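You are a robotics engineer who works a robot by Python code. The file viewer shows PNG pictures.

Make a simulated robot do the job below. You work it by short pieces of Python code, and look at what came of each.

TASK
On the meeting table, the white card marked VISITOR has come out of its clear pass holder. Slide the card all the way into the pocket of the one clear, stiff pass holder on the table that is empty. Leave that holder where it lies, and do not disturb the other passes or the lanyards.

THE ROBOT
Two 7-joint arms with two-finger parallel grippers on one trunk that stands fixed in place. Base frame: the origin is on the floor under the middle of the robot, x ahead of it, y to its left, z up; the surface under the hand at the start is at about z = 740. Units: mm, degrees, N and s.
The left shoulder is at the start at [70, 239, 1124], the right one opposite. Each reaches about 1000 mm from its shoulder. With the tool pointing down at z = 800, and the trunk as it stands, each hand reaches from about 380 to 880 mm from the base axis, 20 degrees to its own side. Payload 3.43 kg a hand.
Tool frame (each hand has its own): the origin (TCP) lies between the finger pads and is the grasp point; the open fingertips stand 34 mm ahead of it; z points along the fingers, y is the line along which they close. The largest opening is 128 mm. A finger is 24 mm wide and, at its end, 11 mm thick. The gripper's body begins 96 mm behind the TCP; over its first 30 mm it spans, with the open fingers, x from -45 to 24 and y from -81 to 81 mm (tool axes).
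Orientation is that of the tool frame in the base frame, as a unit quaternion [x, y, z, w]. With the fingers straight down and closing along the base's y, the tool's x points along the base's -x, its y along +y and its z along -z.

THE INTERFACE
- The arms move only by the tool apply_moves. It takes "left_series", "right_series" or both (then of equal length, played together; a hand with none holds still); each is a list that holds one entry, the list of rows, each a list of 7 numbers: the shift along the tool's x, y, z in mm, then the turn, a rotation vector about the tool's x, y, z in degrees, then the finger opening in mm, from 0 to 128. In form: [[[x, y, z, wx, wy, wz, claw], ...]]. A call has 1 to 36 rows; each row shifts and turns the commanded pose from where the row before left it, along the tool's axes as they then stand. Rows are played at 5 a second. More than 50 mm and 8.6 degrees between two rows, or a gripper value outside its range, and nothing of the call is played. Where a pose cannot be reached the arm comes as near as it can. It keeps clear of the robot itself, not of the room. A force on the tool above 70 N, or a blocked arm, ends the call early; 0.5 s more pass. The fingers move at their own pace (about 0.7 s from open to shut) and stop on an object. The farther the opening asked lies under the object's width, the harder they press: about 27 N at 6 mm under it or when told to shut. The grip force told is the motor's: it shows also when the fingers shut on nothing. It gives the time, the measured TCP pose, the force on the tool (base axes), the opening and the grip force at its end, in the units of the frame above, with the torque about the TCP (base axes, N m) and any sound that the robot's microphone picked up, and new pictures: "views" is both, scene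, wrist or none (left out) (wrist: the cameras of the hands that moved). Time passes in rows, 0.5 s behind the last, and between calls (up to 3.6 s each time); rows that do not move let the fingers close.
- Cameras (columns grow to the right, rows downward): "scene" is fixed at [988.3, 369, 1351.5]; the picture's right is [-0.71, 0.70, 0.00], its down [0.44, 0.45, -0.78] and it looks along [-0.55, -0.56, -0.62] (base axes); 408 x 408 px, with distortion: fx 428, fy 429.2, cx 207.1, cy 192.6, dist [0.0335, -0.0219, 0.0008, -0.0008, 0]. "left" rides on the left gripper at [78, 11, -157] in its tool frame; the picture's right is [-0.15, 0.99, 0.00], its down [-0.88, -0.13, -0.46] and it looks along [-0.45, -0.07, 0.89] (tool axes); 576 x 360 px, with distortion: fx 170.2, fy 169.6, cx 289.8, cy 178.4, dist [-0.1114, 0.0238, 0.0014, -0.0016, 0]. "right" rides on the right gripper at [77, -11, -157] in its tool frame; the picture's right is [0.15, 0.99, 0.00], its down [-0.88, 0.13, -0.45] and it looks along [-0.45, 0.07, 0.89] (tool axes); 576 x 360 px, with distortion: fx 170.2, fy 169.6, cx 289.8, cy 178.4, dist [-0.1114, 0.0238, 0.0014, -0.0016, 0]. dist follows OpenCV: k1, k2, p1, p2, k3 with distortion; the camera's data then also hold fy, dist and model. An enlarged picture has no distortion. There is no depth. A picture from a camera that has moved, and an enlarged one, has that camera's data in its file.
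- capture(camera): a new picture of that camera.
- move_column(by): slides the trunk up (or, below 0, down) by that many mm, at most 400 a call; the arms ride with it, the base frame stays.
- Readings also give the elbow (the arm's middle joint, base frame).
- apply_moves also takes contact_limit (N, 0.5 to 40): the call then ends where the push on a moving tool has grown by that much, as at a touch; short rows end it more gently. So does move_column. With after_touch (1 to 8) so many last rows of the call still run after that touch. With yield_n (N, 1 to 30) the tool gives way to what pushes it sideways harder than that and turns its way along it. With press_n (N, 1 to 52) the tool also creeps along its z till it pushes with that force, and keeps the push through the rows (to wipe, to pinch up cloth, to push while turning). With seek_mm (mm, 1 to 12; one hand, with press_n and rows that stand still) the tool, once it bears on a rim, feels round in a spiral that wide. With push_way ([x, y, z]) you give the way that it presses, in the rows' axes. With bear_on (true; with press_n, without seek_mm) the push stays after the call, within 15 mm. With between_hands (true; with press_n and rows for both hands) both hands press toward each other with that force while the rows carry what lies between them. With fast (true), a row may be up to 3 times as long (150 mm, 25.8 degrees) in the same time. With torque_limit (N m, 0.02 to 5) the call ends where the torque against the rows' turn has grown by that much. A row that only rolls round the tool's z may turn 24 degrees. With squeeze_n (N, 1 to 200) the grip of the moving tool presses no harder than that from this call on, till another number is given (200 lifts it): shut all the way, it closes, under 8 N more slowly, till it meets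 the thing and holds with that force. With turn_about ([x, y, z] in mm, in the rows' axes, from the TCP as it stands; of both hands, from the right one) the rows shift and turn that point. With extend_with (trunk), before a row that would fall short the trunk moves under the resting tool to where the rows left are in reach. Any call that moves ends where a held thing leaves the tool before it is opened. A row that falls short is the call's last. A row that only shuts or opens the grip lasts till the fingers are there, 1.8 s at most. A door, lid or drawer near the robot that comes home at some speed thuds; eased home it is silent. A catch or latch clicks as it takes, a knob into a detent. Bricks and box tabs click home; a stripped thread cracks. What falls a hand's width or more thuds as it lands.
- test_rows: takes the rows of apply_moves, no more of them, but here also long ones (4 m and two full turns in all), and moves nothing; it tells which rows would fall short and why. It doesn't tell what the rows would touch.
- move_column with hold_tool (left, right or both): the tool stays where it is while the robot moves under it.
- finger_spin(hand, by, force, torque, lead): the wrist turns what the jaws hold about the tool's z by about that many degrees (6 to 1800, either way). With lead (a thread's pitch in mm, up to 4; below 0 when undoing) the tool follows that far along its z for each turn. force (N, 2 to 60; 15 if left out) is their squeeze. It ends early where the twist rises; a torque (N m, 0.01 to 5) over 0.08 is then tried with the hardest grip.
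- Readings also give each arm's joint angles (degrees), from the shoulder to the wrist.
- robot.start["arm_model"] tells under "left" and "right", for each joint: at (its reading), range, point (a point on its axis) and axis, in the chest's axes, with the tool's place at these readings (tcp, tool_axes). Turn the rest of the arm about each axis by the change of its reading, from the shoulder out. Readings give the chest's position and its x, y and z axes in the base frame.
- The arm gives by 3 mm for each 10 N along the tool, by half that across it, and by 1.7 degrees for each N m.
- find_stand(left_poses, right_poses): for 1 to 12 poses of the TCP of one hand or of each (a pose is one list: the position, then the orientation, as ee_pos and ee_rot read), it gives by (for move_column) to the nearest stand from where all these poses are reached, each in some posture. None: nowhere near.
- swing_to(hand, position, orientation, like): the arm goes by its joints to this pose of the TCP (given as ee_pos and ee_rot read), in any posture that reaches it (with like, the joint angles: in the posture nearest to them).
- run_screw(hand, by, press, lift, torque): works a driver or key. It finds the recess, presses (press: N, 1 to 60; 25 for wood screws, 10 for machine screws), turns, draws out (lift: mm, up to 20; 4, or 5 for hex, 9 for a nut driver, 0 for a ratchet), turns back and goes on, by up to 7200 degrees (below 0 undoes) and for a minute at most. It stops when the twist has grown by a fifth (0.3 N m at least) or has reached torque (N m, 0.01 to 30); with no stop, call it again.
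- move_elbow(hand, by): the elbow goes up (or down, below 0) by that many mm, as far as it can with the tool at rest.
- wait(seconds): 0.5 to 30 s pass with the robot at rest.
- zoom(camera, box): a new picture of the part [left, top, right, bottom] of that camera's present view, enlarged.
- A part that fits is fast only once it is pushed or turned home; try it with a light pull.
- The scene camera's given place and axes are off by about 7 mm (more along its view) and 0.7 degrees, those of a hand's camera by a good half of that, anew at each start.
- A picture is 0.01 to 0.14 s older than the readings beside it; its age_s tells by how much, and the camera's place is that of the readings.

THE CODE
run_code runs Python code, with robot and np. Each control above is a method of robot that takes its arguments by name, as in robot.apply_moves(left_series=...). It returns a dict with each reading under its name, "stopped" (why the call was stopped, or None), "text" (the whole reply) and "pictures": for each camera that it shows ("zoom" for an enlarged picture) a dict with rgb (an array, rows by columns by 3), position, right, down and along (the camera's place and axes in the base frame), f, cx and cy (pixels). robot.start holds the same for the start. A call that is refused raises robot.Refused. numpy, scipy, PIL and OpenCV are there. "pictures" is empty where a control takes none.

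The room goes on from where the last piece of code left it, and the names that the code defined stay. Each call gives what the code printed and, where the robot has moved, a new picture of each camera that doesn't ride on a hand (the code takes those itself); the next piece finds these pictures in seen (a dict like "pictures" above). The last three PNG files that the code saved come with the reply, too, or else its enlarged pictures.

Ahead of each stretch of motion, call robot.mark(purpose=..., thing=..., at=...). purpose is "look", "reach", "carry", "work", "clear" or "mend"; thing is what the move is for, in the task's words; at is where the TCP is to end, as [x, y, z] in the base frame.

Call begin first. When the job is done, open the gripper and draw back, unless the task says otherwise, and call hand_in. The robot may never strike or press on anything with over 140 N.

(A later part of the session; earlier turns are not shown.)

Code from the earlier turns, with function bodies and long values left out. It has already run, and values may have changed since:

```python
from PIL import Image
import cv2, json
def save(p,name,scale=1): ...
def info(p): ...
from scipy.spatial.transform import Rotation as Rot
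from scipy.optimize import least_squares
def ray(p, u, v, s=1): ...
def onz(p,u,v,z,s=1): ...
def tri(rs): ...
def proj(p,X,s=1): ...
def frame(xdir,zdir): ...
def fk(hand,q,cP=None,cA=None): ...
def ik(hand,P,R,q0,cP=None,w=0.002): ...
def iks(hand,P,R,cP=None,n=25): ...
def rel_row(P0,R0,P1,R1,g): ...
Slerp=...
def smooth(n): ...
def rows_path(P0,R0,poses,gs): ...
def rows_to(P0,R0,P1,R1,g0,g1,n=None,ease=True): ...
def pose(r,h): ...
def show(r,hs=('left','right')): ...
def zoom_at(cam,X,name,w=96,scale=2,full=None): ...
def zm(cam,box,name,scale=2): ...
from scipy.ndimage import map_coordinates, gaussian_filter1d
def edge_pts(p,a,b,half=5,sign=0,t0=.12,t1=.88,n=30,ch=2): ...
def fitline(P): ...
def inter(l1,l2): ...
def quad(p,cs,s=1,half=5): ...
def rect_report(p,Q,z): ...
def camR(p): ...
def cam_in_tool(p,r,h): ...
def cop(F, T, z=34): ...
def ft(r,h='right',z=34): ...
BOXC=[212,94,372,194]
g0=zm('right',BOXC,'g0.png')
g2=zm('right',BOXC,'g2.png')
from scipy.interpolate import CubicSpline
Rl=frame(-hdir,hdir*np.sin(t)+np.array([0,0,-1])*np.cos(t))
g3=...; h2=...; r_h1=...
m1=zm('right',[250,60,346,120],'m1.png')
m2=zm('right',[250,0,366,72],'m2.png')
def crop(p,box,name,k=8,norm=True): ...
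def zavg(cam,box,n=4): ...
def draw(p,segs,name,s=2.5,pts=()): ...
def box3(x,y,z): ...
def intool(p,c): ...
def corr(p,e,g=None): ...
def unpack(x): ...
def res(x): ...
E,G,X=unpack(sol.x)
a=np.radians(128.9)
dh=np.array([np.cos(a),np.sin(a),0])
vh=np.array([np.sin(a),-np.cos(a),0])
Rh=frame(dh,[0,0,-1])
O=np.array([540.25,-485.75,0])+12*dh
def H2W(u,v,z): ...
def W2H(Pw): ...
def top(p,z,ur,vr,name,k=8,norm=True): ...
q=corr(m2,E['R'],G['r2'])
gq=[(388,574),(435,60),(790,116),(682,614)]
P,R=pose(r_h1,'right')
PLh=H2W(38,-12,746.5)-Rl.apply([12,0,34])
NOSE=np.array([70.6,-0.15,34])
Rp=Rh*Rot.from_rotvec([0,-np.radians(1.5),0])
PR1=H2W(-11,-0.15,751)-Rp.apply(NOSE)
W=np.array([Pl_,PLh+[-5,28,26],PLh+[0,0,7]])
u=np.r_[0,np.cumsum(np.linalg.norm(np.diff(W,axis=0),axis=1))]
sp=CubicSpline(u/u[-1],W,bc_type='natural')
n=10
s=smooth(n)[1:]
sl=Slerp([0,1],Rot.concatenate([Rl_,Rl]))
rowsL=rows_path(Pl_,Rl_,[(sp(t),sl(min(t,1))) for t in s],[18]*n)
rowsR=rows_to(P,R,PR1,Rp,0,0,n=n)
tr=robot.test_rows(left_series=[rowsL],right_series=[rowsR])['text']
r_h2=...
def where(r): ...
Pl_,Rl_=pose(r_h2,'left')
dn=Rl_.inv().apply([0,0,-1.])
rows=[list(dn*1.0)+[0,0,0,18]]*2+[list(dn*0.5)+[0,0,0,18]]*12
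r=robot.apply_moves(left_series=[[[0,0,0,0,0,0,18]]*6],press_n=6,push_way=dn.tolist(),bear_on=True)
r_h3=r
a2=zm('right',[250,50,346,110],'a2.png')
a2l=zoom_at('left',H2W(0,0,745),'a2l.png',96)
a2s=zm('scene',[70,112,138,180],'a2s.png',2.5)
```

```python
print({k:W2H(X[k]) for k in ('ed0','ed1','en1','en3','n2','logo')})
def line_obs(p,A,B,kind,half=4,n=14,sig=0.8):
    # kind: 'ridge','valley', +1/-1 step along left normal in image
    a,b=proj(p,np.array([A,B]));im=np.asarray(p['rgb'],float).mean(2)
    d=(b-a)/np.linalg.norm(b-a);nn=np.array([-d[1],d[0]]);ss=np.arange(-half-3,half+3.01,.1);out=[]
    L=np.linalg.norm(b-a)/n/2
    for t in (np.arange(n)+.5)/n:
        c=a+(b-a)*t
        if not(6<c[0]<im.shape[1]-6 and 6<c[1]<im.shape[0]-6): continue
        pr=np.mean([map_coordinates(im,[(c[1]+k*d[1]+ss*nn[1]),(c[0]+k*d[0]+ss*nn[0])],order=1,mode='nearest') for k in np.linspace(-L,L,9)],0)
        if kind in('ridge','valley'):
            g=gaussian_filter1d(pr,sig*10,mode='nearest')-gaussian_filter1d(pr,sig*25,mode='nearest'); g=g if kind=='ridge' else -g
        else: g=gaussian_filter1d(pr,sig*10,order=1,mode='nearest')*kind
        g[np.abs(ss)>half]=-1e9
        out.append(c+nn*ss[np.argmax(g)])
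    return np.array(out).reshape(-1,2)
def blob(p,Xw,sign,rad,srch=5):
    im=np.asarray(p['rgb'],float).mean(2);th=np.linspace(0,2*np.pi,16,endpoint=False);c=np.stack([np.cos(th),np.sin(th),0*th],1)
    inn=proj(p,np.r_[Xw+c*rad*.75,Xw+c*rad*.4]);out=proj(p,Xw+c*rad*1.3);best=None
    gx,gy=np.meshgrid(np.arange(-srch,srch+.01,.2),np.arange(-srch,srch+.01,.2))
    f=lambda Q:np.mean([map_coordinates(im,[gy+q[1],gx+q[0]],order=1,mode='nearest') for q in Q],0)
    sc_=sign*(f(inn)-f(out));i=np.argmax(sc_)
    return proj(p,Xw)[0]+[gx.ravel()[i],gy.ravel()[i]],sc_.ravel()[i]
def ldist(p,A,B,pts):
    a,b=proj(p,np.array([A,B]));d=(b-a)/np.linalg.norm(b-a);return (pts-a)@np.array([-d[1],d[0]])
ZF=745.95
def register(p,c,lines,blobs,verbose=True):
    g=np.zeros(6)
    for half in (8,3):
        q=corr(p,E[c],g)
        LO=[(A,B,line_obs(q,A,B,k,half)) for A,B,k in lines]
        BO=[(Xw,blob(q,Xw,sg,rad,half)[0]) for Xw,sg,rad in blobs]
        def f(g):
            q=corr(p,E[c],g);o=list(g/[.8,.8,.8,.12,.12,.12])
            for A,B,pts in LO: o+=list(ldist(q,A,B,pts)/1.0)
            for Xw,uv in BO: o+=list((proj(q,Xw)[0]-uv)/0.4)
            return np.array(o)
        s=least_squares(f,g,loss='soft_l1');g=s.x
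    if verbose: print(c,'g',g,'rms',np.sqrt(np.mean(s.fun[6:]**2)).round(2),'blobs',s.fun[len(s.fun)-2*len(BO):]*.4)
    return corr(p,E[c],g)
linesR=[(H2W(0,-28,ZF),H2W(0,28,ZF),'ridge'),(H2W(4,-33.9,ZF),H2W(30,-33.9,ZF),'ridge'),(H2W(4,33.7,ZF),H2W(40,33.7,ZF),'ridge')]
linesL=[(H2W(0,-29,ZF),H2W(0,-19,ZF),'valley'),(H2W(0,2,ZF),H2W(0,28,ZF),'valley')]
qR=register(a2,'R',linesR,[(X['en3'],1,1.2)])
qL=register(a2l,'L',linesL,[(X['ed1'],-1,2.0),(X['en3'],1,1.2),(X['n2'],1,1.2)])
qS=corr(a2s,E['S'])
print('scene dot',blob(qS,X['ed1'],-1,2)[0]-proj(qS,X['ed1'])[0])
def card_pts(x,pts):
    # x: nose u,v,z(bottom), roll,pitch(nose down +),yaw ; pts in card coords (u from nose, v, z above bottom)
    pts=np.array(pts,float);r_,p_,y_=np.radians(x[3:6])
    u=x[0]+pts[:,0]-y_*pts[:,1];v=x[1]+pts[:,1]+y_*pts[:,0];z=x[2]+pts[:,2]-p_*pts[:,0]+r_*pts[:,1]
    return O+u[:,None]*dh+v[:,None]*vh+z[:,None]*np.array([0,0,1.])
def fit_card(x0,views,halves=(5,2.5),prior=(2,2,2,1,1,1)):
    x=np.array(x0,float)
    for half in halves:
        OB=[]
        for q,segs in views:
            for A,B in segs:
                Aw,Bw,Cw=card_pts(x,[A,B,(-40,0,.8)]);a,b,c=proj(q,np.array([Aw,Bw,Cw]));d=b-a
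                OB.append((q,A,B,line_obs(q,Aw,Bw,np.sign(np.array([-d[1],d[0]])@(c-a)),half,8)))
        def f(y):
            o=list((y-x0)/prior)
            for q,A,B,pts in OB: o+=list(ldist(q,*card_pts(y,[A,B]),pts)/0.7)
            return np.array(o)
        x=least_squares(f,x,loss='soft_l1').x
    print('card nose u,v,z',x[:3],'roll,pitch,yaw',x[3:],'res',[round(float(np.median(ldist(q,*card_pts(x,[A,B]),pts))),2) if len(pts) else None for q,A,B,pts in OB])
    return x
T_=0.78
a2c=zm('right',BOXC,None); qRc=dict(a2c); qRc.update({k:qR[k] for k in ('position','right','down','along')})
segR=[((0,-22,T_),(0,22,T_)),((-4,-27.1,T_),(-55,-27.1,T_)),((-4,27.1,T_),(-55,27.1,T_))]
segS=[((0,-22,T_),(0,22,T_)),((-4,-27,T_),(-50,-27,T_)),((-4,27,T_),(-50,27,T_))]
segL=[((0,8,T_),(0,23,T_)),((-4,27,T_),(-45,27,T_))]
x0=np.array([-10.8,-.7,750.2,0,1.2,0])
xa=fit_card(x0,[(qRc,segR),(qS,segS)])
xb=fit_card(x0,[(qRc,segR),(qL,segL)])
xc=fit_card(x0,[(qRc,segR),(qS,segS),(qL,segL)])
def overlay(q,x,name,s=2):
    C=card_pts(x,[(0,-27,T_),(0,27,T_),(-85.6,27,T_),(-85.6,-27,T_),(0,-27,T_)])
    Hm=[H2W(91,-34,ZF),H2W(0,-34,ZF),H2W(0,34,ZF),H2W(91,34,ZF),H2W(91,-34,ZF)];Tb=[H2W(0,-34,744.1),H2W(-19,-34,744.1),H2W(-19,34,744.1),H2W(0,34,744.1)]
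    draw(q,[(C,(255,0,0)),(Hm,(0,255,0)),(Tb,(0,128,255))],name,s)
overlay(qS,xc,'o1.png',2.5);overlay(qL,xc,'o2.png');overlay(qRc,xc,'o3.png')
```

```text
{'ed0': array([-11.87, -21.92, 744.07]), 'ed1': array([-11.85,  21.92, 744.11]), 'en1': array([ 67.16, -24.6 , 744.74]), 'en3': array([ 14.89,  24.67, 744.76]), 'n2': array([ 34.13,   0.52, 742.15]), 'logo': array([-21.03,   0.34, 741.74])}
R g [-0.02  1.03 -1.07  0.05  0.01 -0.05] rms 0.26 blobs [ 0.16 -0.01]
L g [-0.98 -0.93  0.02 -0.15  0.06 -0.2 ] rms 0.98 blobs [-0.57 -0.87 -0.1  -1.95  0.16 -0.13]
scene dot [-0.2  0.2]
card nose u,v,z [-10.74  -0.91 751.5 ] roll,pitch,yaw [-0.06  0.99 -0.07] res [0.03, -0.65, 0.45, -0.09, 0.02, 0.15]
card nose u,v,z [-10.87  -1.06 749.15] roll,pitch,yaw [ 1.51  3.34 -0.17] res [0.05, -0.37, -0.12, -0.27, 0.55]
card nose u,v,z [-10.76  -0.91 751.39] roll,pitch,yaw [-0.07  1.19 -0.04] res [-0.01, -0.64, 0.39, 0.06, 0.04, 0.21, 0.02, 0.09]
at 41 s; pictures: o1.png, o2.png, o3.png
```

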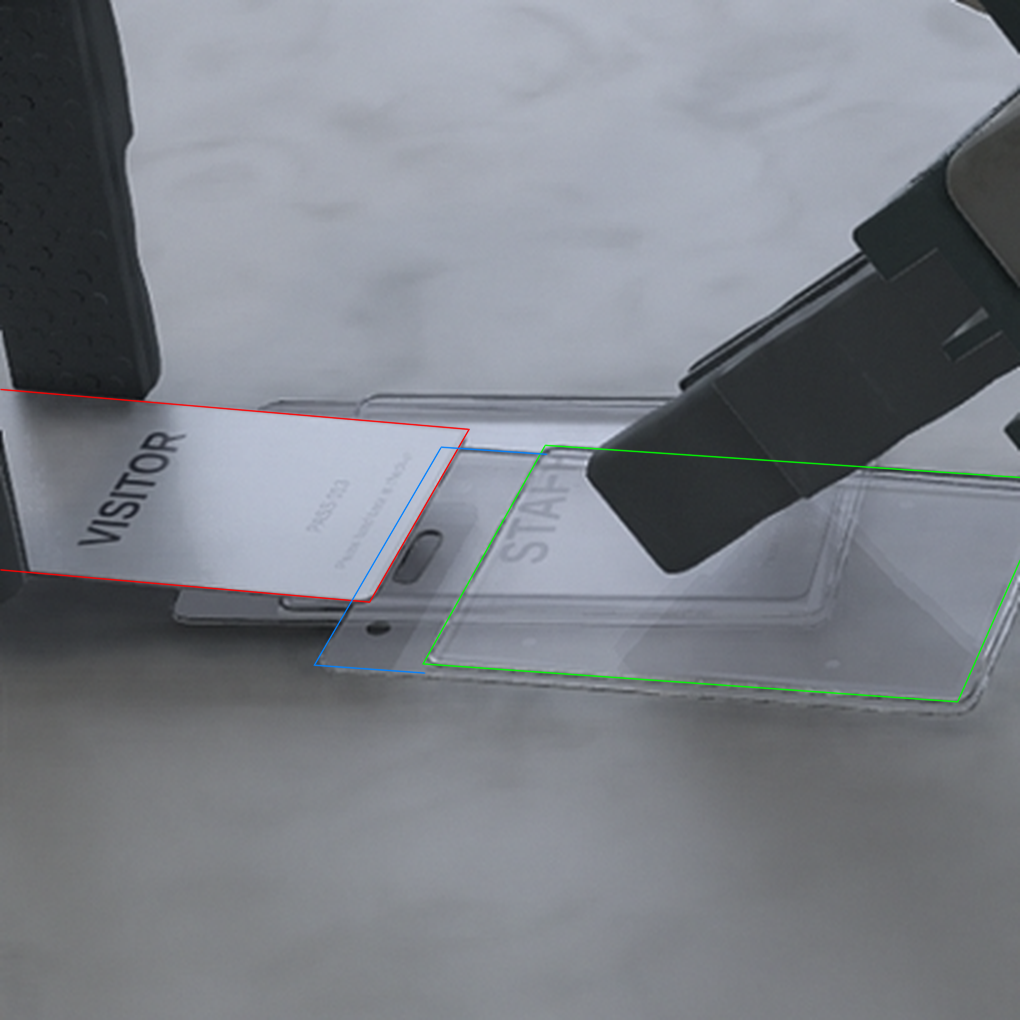

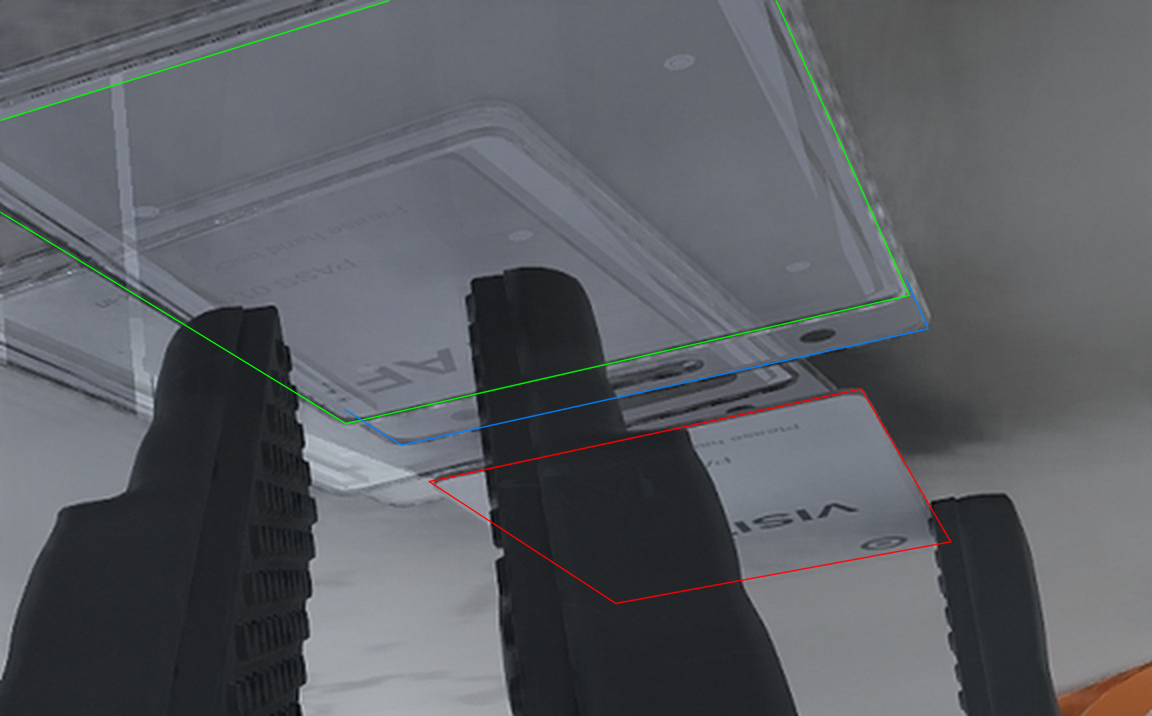

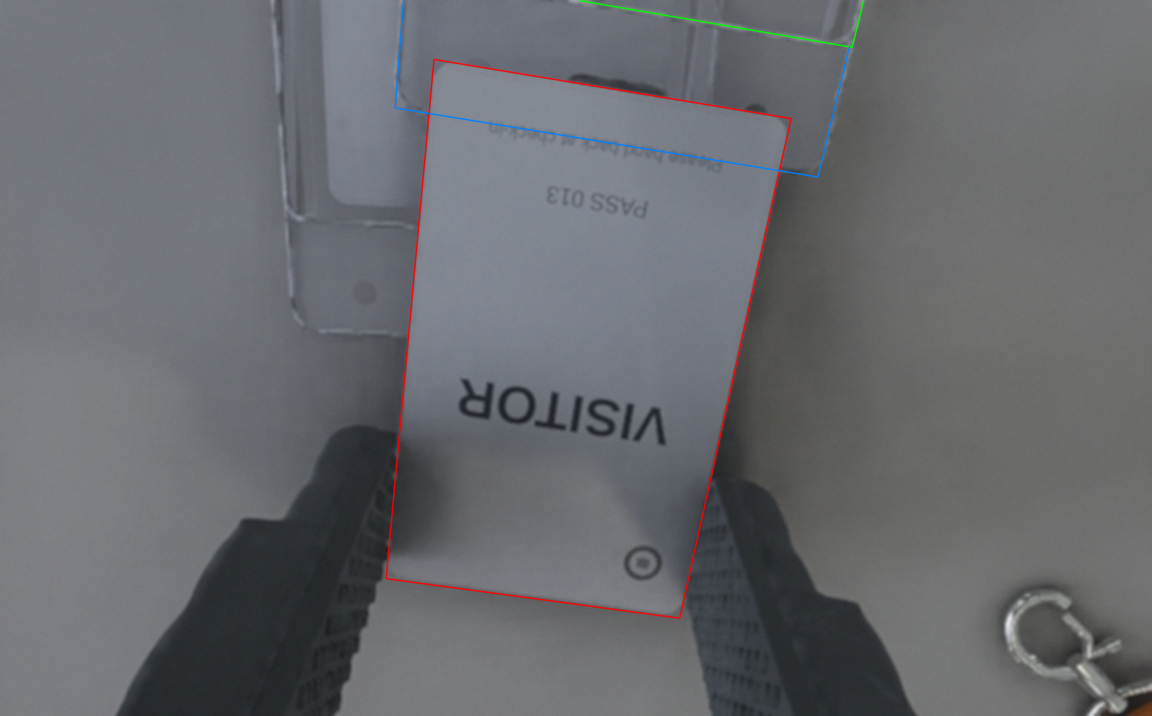

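```python
def hrows(r,steps,g=0,about=NOSE):
    # steps: cumulative (du,dv,dz,pitch-down deg) of point 'about'
    P,R=pose(r,'right');N0=P+R.apply(about);poses=[]
    for du,dv,dz,dp in steps:
        R1=Rot.from_rotvec(-vh*np.radians(dp))*R
        poses.append((N0+du*dh+dv*vh+[0,0,dz]-R1.apply(about),R1))
    return rows_path(P,R,poses,g if hasattr(g,'__len__') else [g]*len(poses))
BOXL=None
def measure(x0,segsR=segR,segsS=segS,segsL=segL,boxR=None,halves=(4,2.5)):
    global qR,qL,qS,qRc
    pr=zoom_at('right',H2W(12,0,745),None,96); pl=zoom_at('left',H2W(0,0,745),None,96); ps=zm('scene',[70,112,138,180],None)
    qR=register(pr,'R',linesR,[]); qL=register(pl,'L',linesL,[(X['en3'],1,1.2)]); qS=corr(ps,E['S'])
    qRc=dict(zm('right',BOXC,None)); qRc.update({k:qR[k] for k in ('position','right','down','along')})
    x=fit_card(np.array(x0,float),[(qRc,segsR),(qS,segsS)],halves)
    if segsL: fit_card(x,[(qRc,segsR),(qS,segsS),(qL,segsL)],(2.5,2))
    save(pr,'vr.png',2);save(pl,'vl.png',2);save(ps,'vs.png',2.5)
    return x
robot.mark(purpose='carry',thing='VISITOR card',at=(H2W(-75,0,780)).tolist())
D=np.array([6,0.8,-6.6,0.3])
r=robot.apply_moves(right_series=[hrows(r_h3,[D*t for t in smooth(6)[1:]]+[D,D])]); show(r); where(r); ft(r); r_h4=r
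x1=measure(xc+[6,.8,-6.6,0,.3,0])
```

```text
t 43.0 stopped None chest [3.5, -2.4, 1014.3]
  left [ 490.7 -438.   776.5] x [-0.2407, 0.5958, -0.7662] z [0.2855, -0.7111, -0.6426] F [-0.6, -0.2, 5.4] T [-0.1, -0.05, 0.02] w 17.8 0.1 q [81.4, -19.1, -94.9, 82.4, -133.4, 47.8, -131.0]
  right [ 579.3 -533.2  781.3] x [-0.63, 0.7761, -0.0278] z [0.0192, -0.0202, -0.9996] F [0.1, 0.0, 0.0] T [0.01, 0.02, -0.04] w 53.5 7.4 q [87.6, 69.5, -86.0, 92.9, 87.6, -91.2, 74.4]
nose [ -3.82   0.31 745.35] tips [-74.39   0.67 747.31] rot [-0.13 -1.59 -0.17] | left edge [ 38.74 -13.96 745.46] ly -0.0011
   toolF [-0.06  0.08  0.  ] T [10.33 20.28 39.77] cop None
R g [-0.27  1.11 -1.83  0.05  0.03 -0.02] rms 0.44 blobs []
L g [-0.82 -1.19  0.13 -0.07  0.54 -0.03] rms 2.05 blobs [0.05 2.5 ]
card nose u,v,z [ -4.57   0.49 744.75] roll,pitch,yaw [ 0.15  1.51 -0.01] res [-0.06, -0.41, 0.4, 0.14, 0.08, 0.07]
card nose u,v,z [ -4.64   0.65 744.22] roll,pitch,yaw [-0.47  2.33  0.02] res [-0.21, 0.03, 0.56, 0.71, -0.03, 1.21, -0.17, -1.11]
at 43 s; pictures: scene, vr.png, vl.png, vs.png
```

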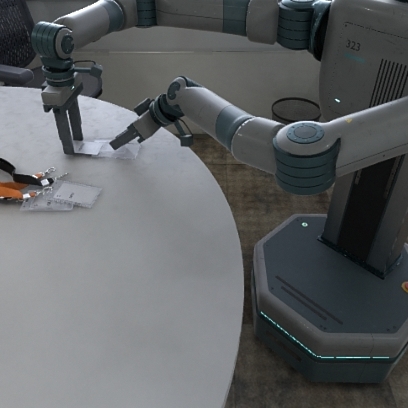

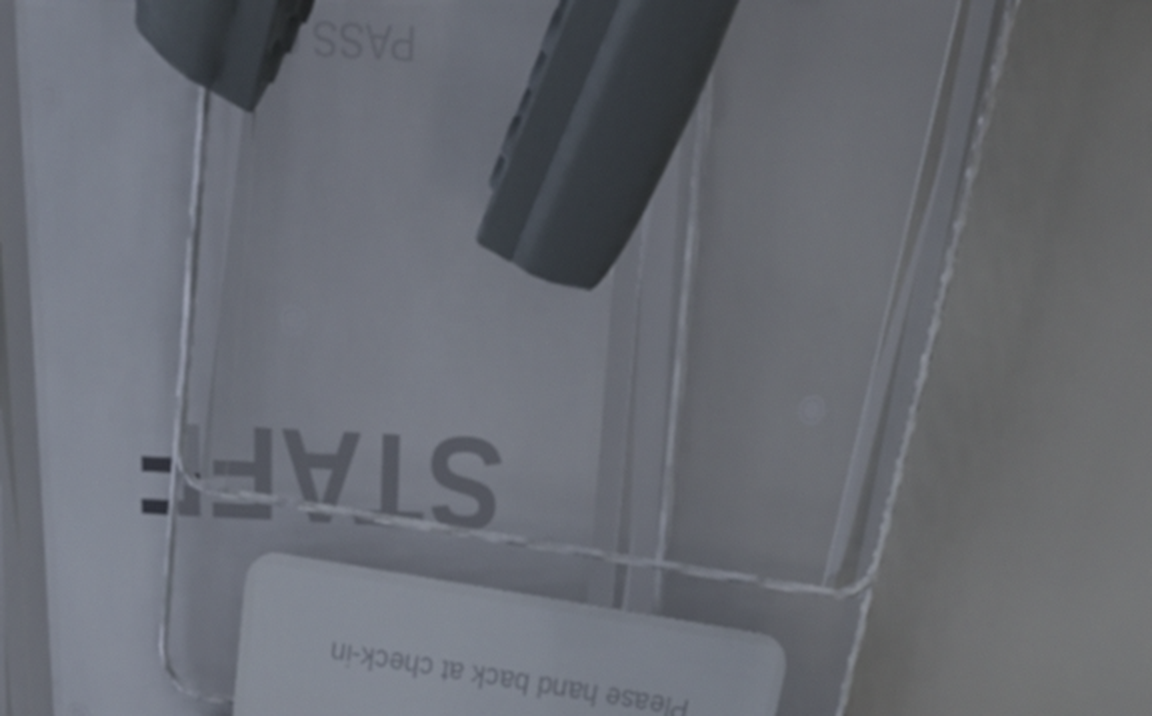

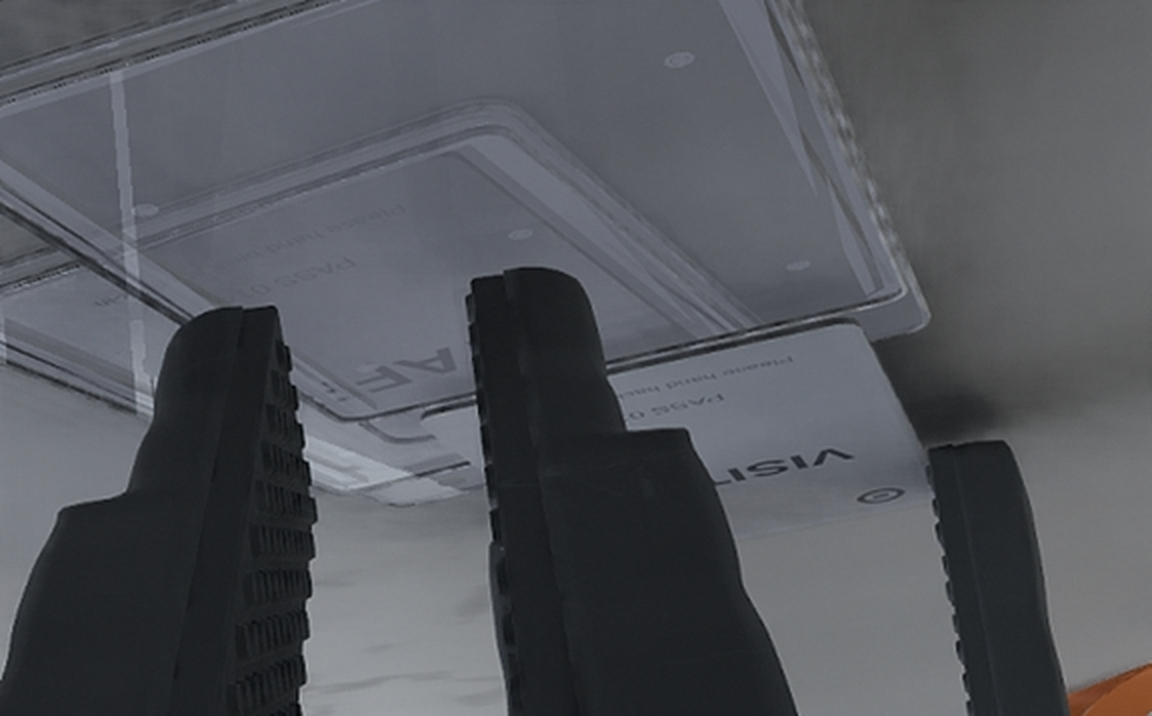

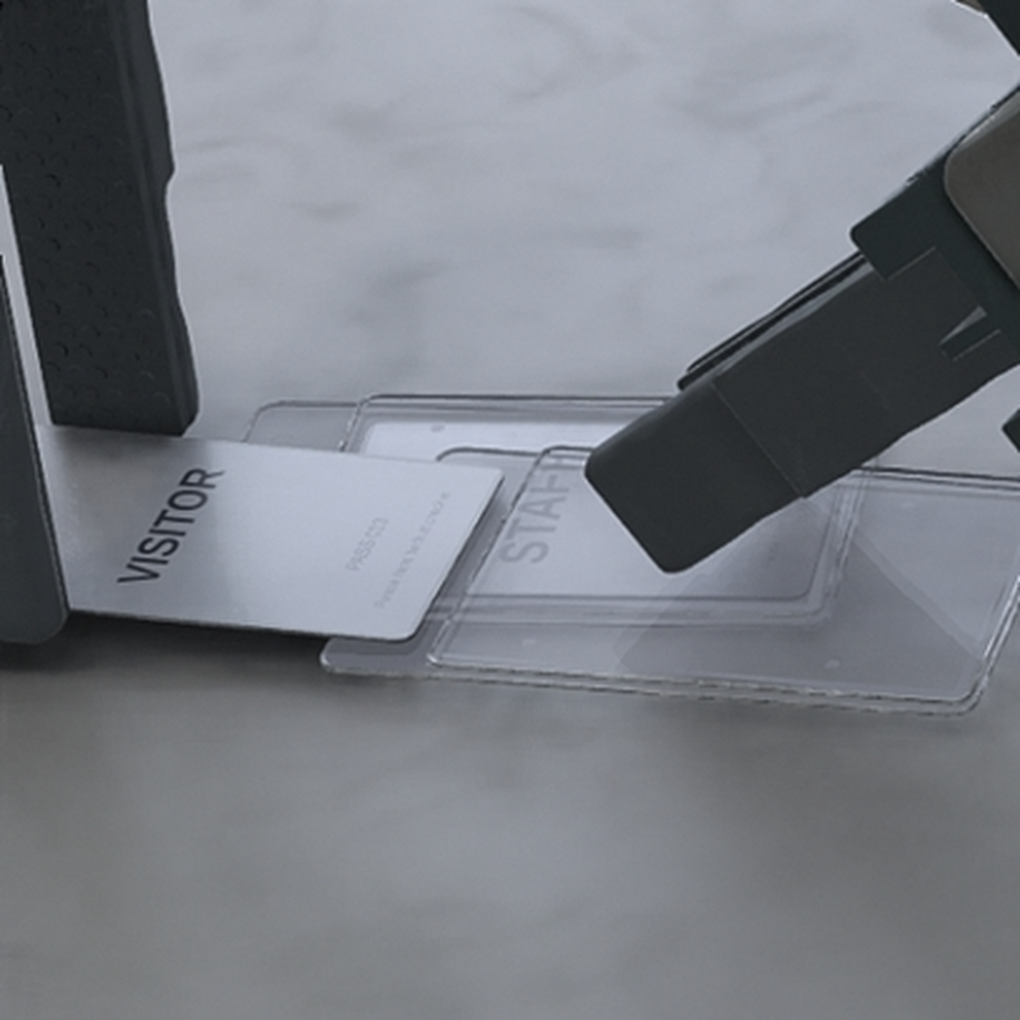

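```python
def cropr(p,box,name,k=8):
    crop(p,box,name,k); Image.open(name).rotate(180).save(name)
cropr(qL,[345,125,475,195],'k1.png',9)
cropr(qL,[150,180,260,250],'k2.png',9)
crop(qS,[110,225,215,280],'k3.png',11)
```

```text
at 43 s; pictures: k1.png, k2.png, k3.png
```

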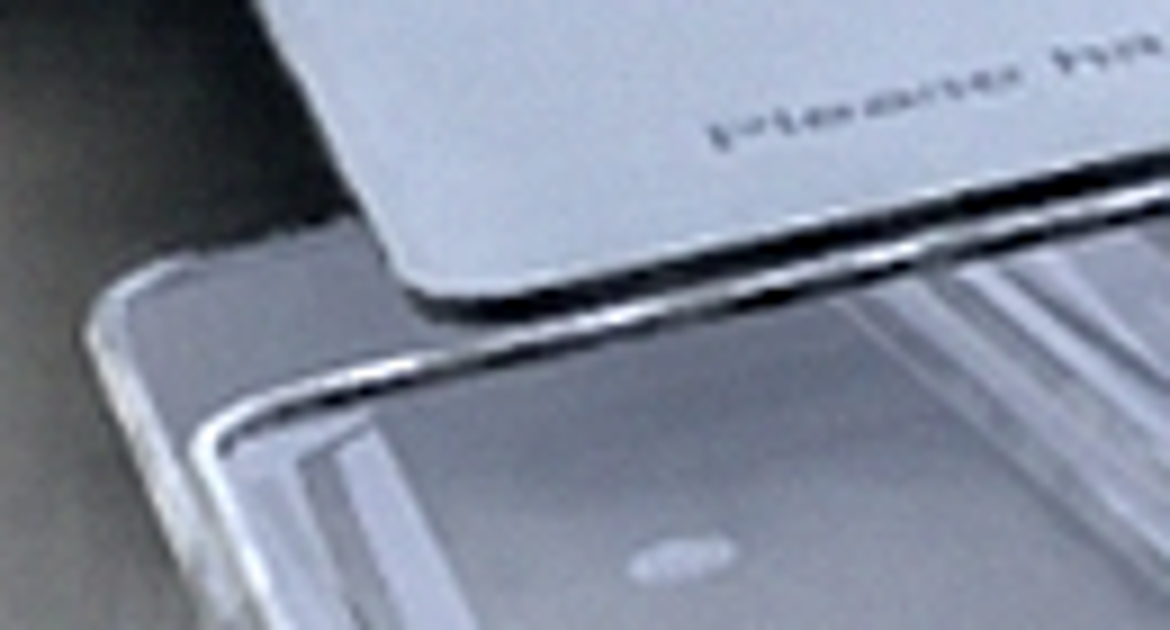

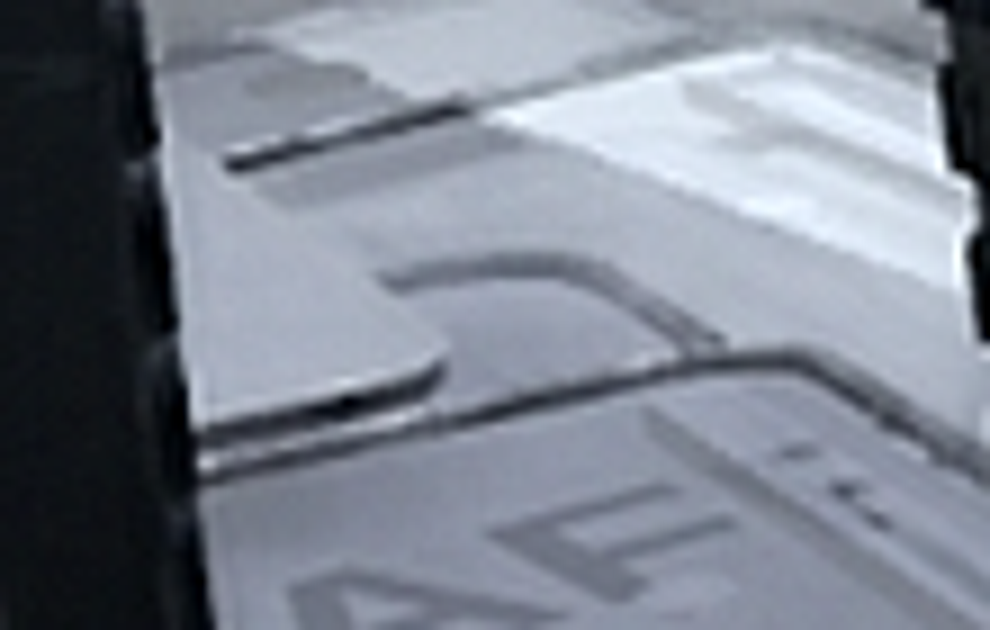

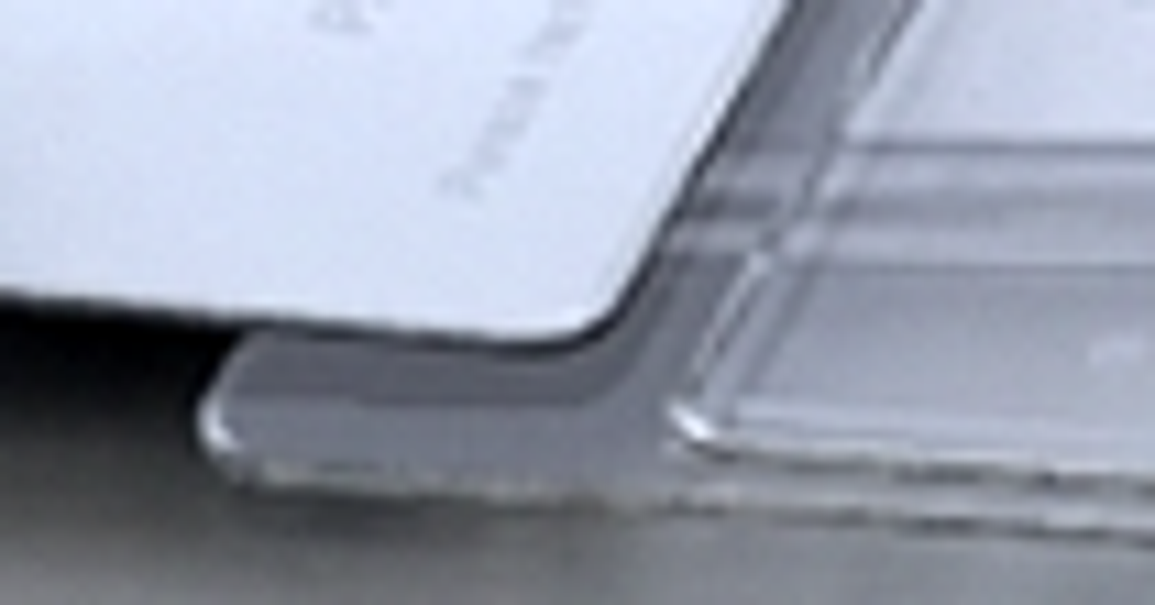

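```python
robot.mark(purpose='work',thing='VISITOR card into the empty pass holder',at=(H2W(-15,0,779)).tolist())
steps=[(0.4,-0.1,-0.4,0),(0.9,-0.15,-0.8,0),(1.5,-0.2,-1.1,0),(2.3,-0.2,-1.1,0)]+[(u,-0.2,-1.1,-0.3*max(0,u-6)/8) for u in (3.3,4.3,5.3,6.5,8,9.5,11,12.5,14)]
rows=hrows(r_h4,steps); rows[0][3]+=0.06; rows[1][3]+=0.06
r=robot.apply_moves(right_series=[rows],contact_limit=3); show(r); where(r); ft(r); r_h5=r
segR2=[((-22,-27.1,T_),(-55,-27.1,T_)),((-22,27.1,T_),(-55,27.1,T_)),((-85.7,-22,T_),(-85.7,22,T_))]
segS2=[((-14,-27,T_),(-55,-27,T_)),((-14,27,T_),(-55,27,T_))]
P,R=pose(r,'right');nz=W2H(P+R.apply(NOSE))
x2=measure([nz[0],nz[1],744.1,0,1,0],segR2,segS2,None)
```

```text
t 46.0 stopped None chest [3.4, -2.4, 1014.3]
  left [ 491.1 -438.1  776.5] x [-0.2407, 0.5958, -0.7662] z [0.2855, -0.7111, -0.6426] F [0.2, -0.2, 5.6] T [-0.1, -0.01, -0.01] w 17.8 0.1 q [81.4, -19.2, -95.0, 82.3, -133.3, 47.8, -131.1]
  right [ 571.2 -523.4  779.1] x [-0.6267, 0.779, -0.0187] z [0.0101, -0.0159, -0.9998] F [0.0, 0.5, -0.4] T [0.01, 0.0, -0.02] w 53.5 7.1 q [87.2, 70.1, -85.8, 95.3, 88.0, -91.3, 76.2]
nose [  9.21   0.32 743.78] tips [-61.37   0.37 745.11] rot [ 0.12 -1.07  0.08] | left edge [ 38.42 -13.71 745.46] ly -0.0011
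   toolF [0.4  0.31 0.39] T [-5.89  7.83 20.1 ] cop None
R g [-0.36  0.17 -1.56  0.01  0.03  0.  ] rms 0.43 blobs []
L g [-1.47  0.   -0.49 -0.01  0.02 -0.05] rms 0.94 blobs [-0.13 -2.03]
card nose u,v,z [  9.34  -0.63 743.87] roll,pitch,yaw [ 0.24  0.92 -0.03] res [-0.49, 0.41, -0.01, 0.09, 0.16]
at 46 s; pictures: scene, vr.png, vl.png, vs.png
```

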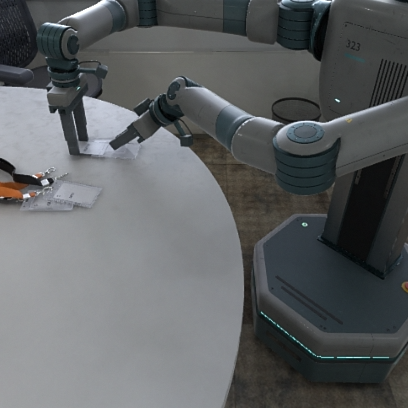

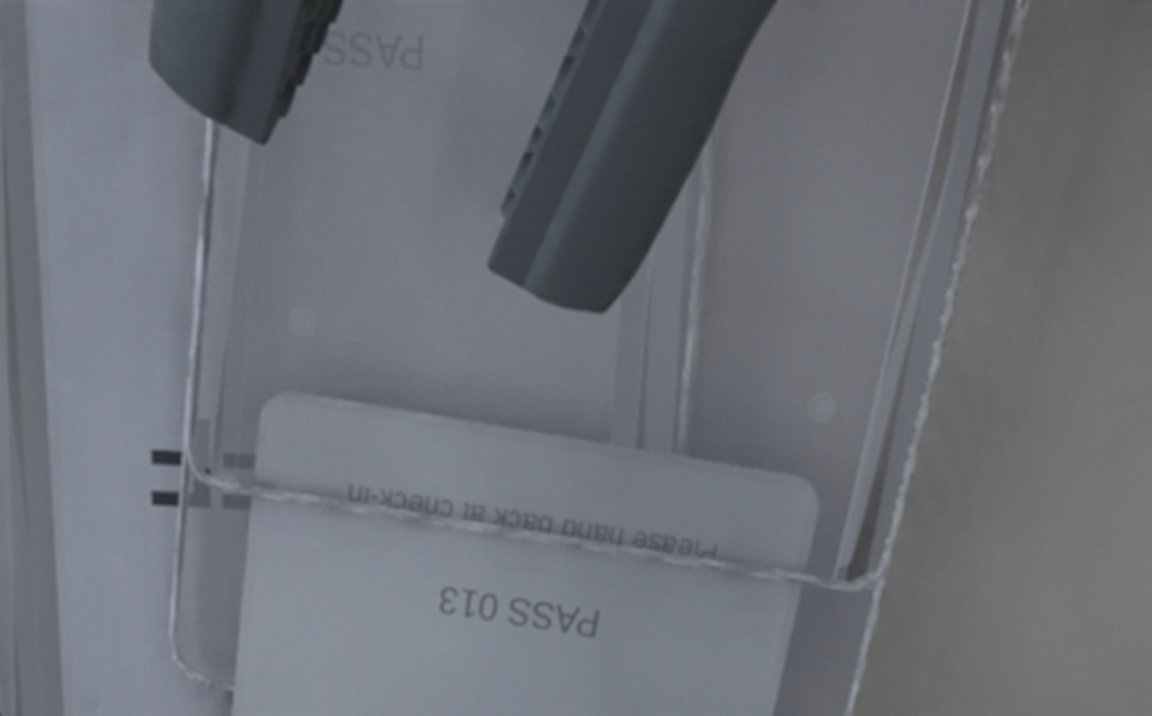

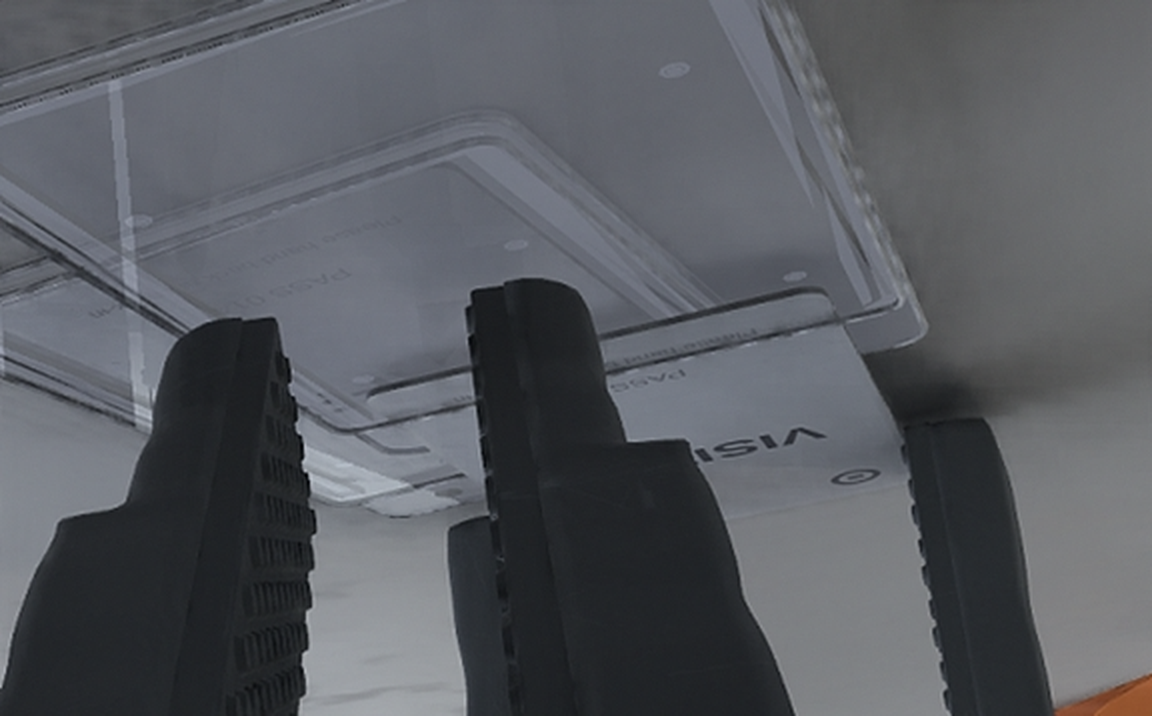

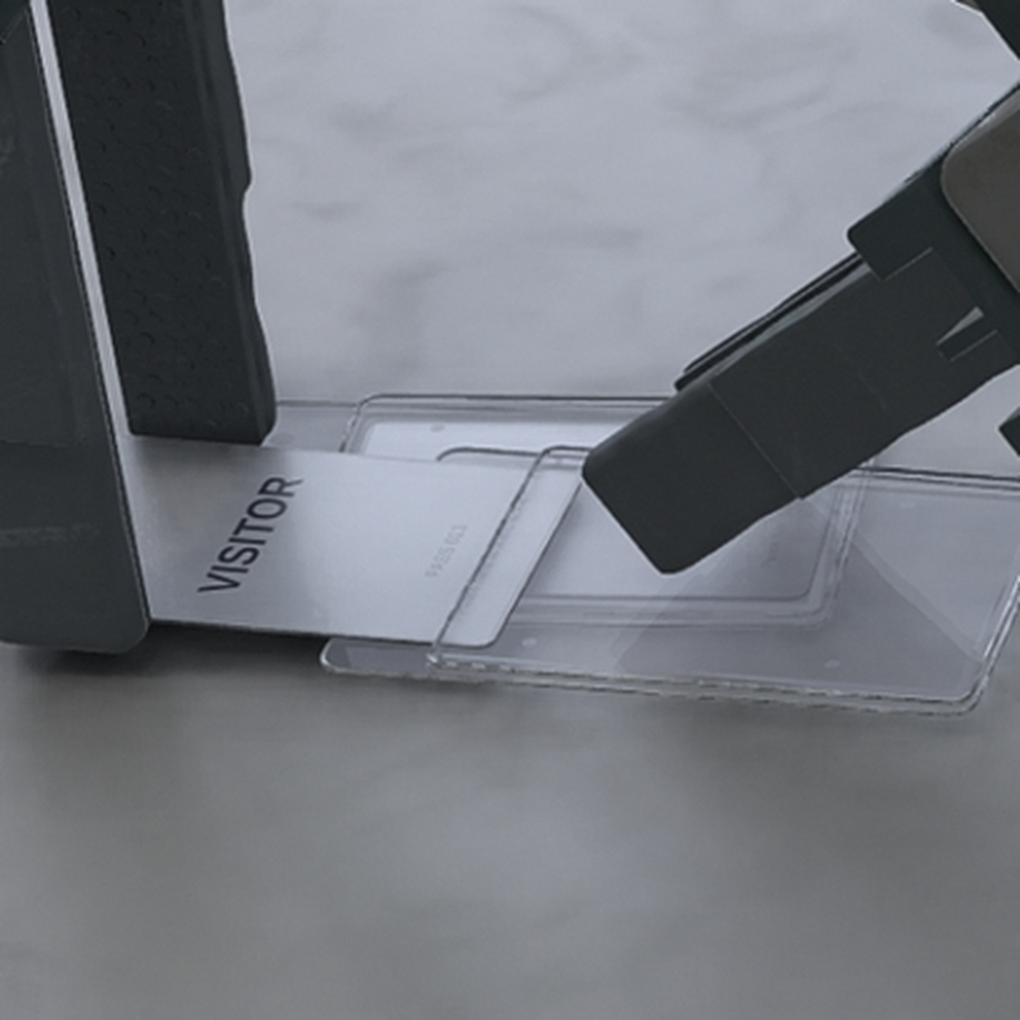

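```python
TIP=np.array([0,0,34.])
us=np.arange(1,15)*26/14
steps=[(u,0.3*u/26,-0.55*min(1,u/14),-0.8*min(1,u/14)) for u in us]
r=robot.apply_moves(right_series=[hrows(r_h5,steps,about=TIP)],contact_limit=3); show(r); where(r); ft(r); r_h6=r
P,R=pose(r,'right');nz=W2H(P+R.apply(NOSE))
segS2=[((-30,-27,T_),(-55,-27,T_)),((-4,27,T_),(-55,27,T_))]
x3=measure([nz[0],nz[1],744.2,0,.2,0],segR2,segS2,None)
```

```text
t 48.5 stopped stopped in row 11 (right hand): the held thing left the tool; the commanded pose is now the measured one chest [3.3, -2.3, 1014.4]
  left [ 490.4 -437.9  776.4] x [-0.2402, 0.5931, -0.7685] z [0.2888, -0.7121, -0.6399] F [0.3, 0.1, 6.7] T [-0.13, -0.07, 0.02] w 17.8 0.0 q [81.4, -19.1, -95.0, 82.5, -133.5, 47.8, -130.9]
  right [ 560.2 -508.6  777.7] x [-0.6282, 0.778, -0.0089] z [0.0055, -0.0071, -1.0] F [0.3, -0.7, 1.4] T [-0.11, -0.02, 0.04] w 41.9 0.0 q [86.9, 70.7, -85.4, 98.6, 88.5, -91.6, 78.9]
nose [ 27.98   1.   743.07] tips [-42.61   1.17 743.7 ] rot [ 0.01 -0.51 -0.02] | left edge [ 38.88 -14.08 745.42] ly 0.0002
   toolF [-0.75 -0.21 -1.39] T [ 53.19 -98.15 -40.46] cop [-52.25 -33.13]
R g [ 0.82  0.98 -0.97  0.05 -0.05  0.03] rms 0.3 blobs []
L g [-1.01 -0.06 -0.18 -0.01 -0.01 -0.05] rms 0.86 blobs [-0.13 -1.83]
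card nose u,v,z [ 27.83  -0.36 744.14] roll,pitch,yaw [ 0.31 -0.6  -0.16] res [-0.63, 0.46, -0.14, 0.16, 0.4]
at 49 s; pictures: scene, vr.png, vl.png, vs.png
```

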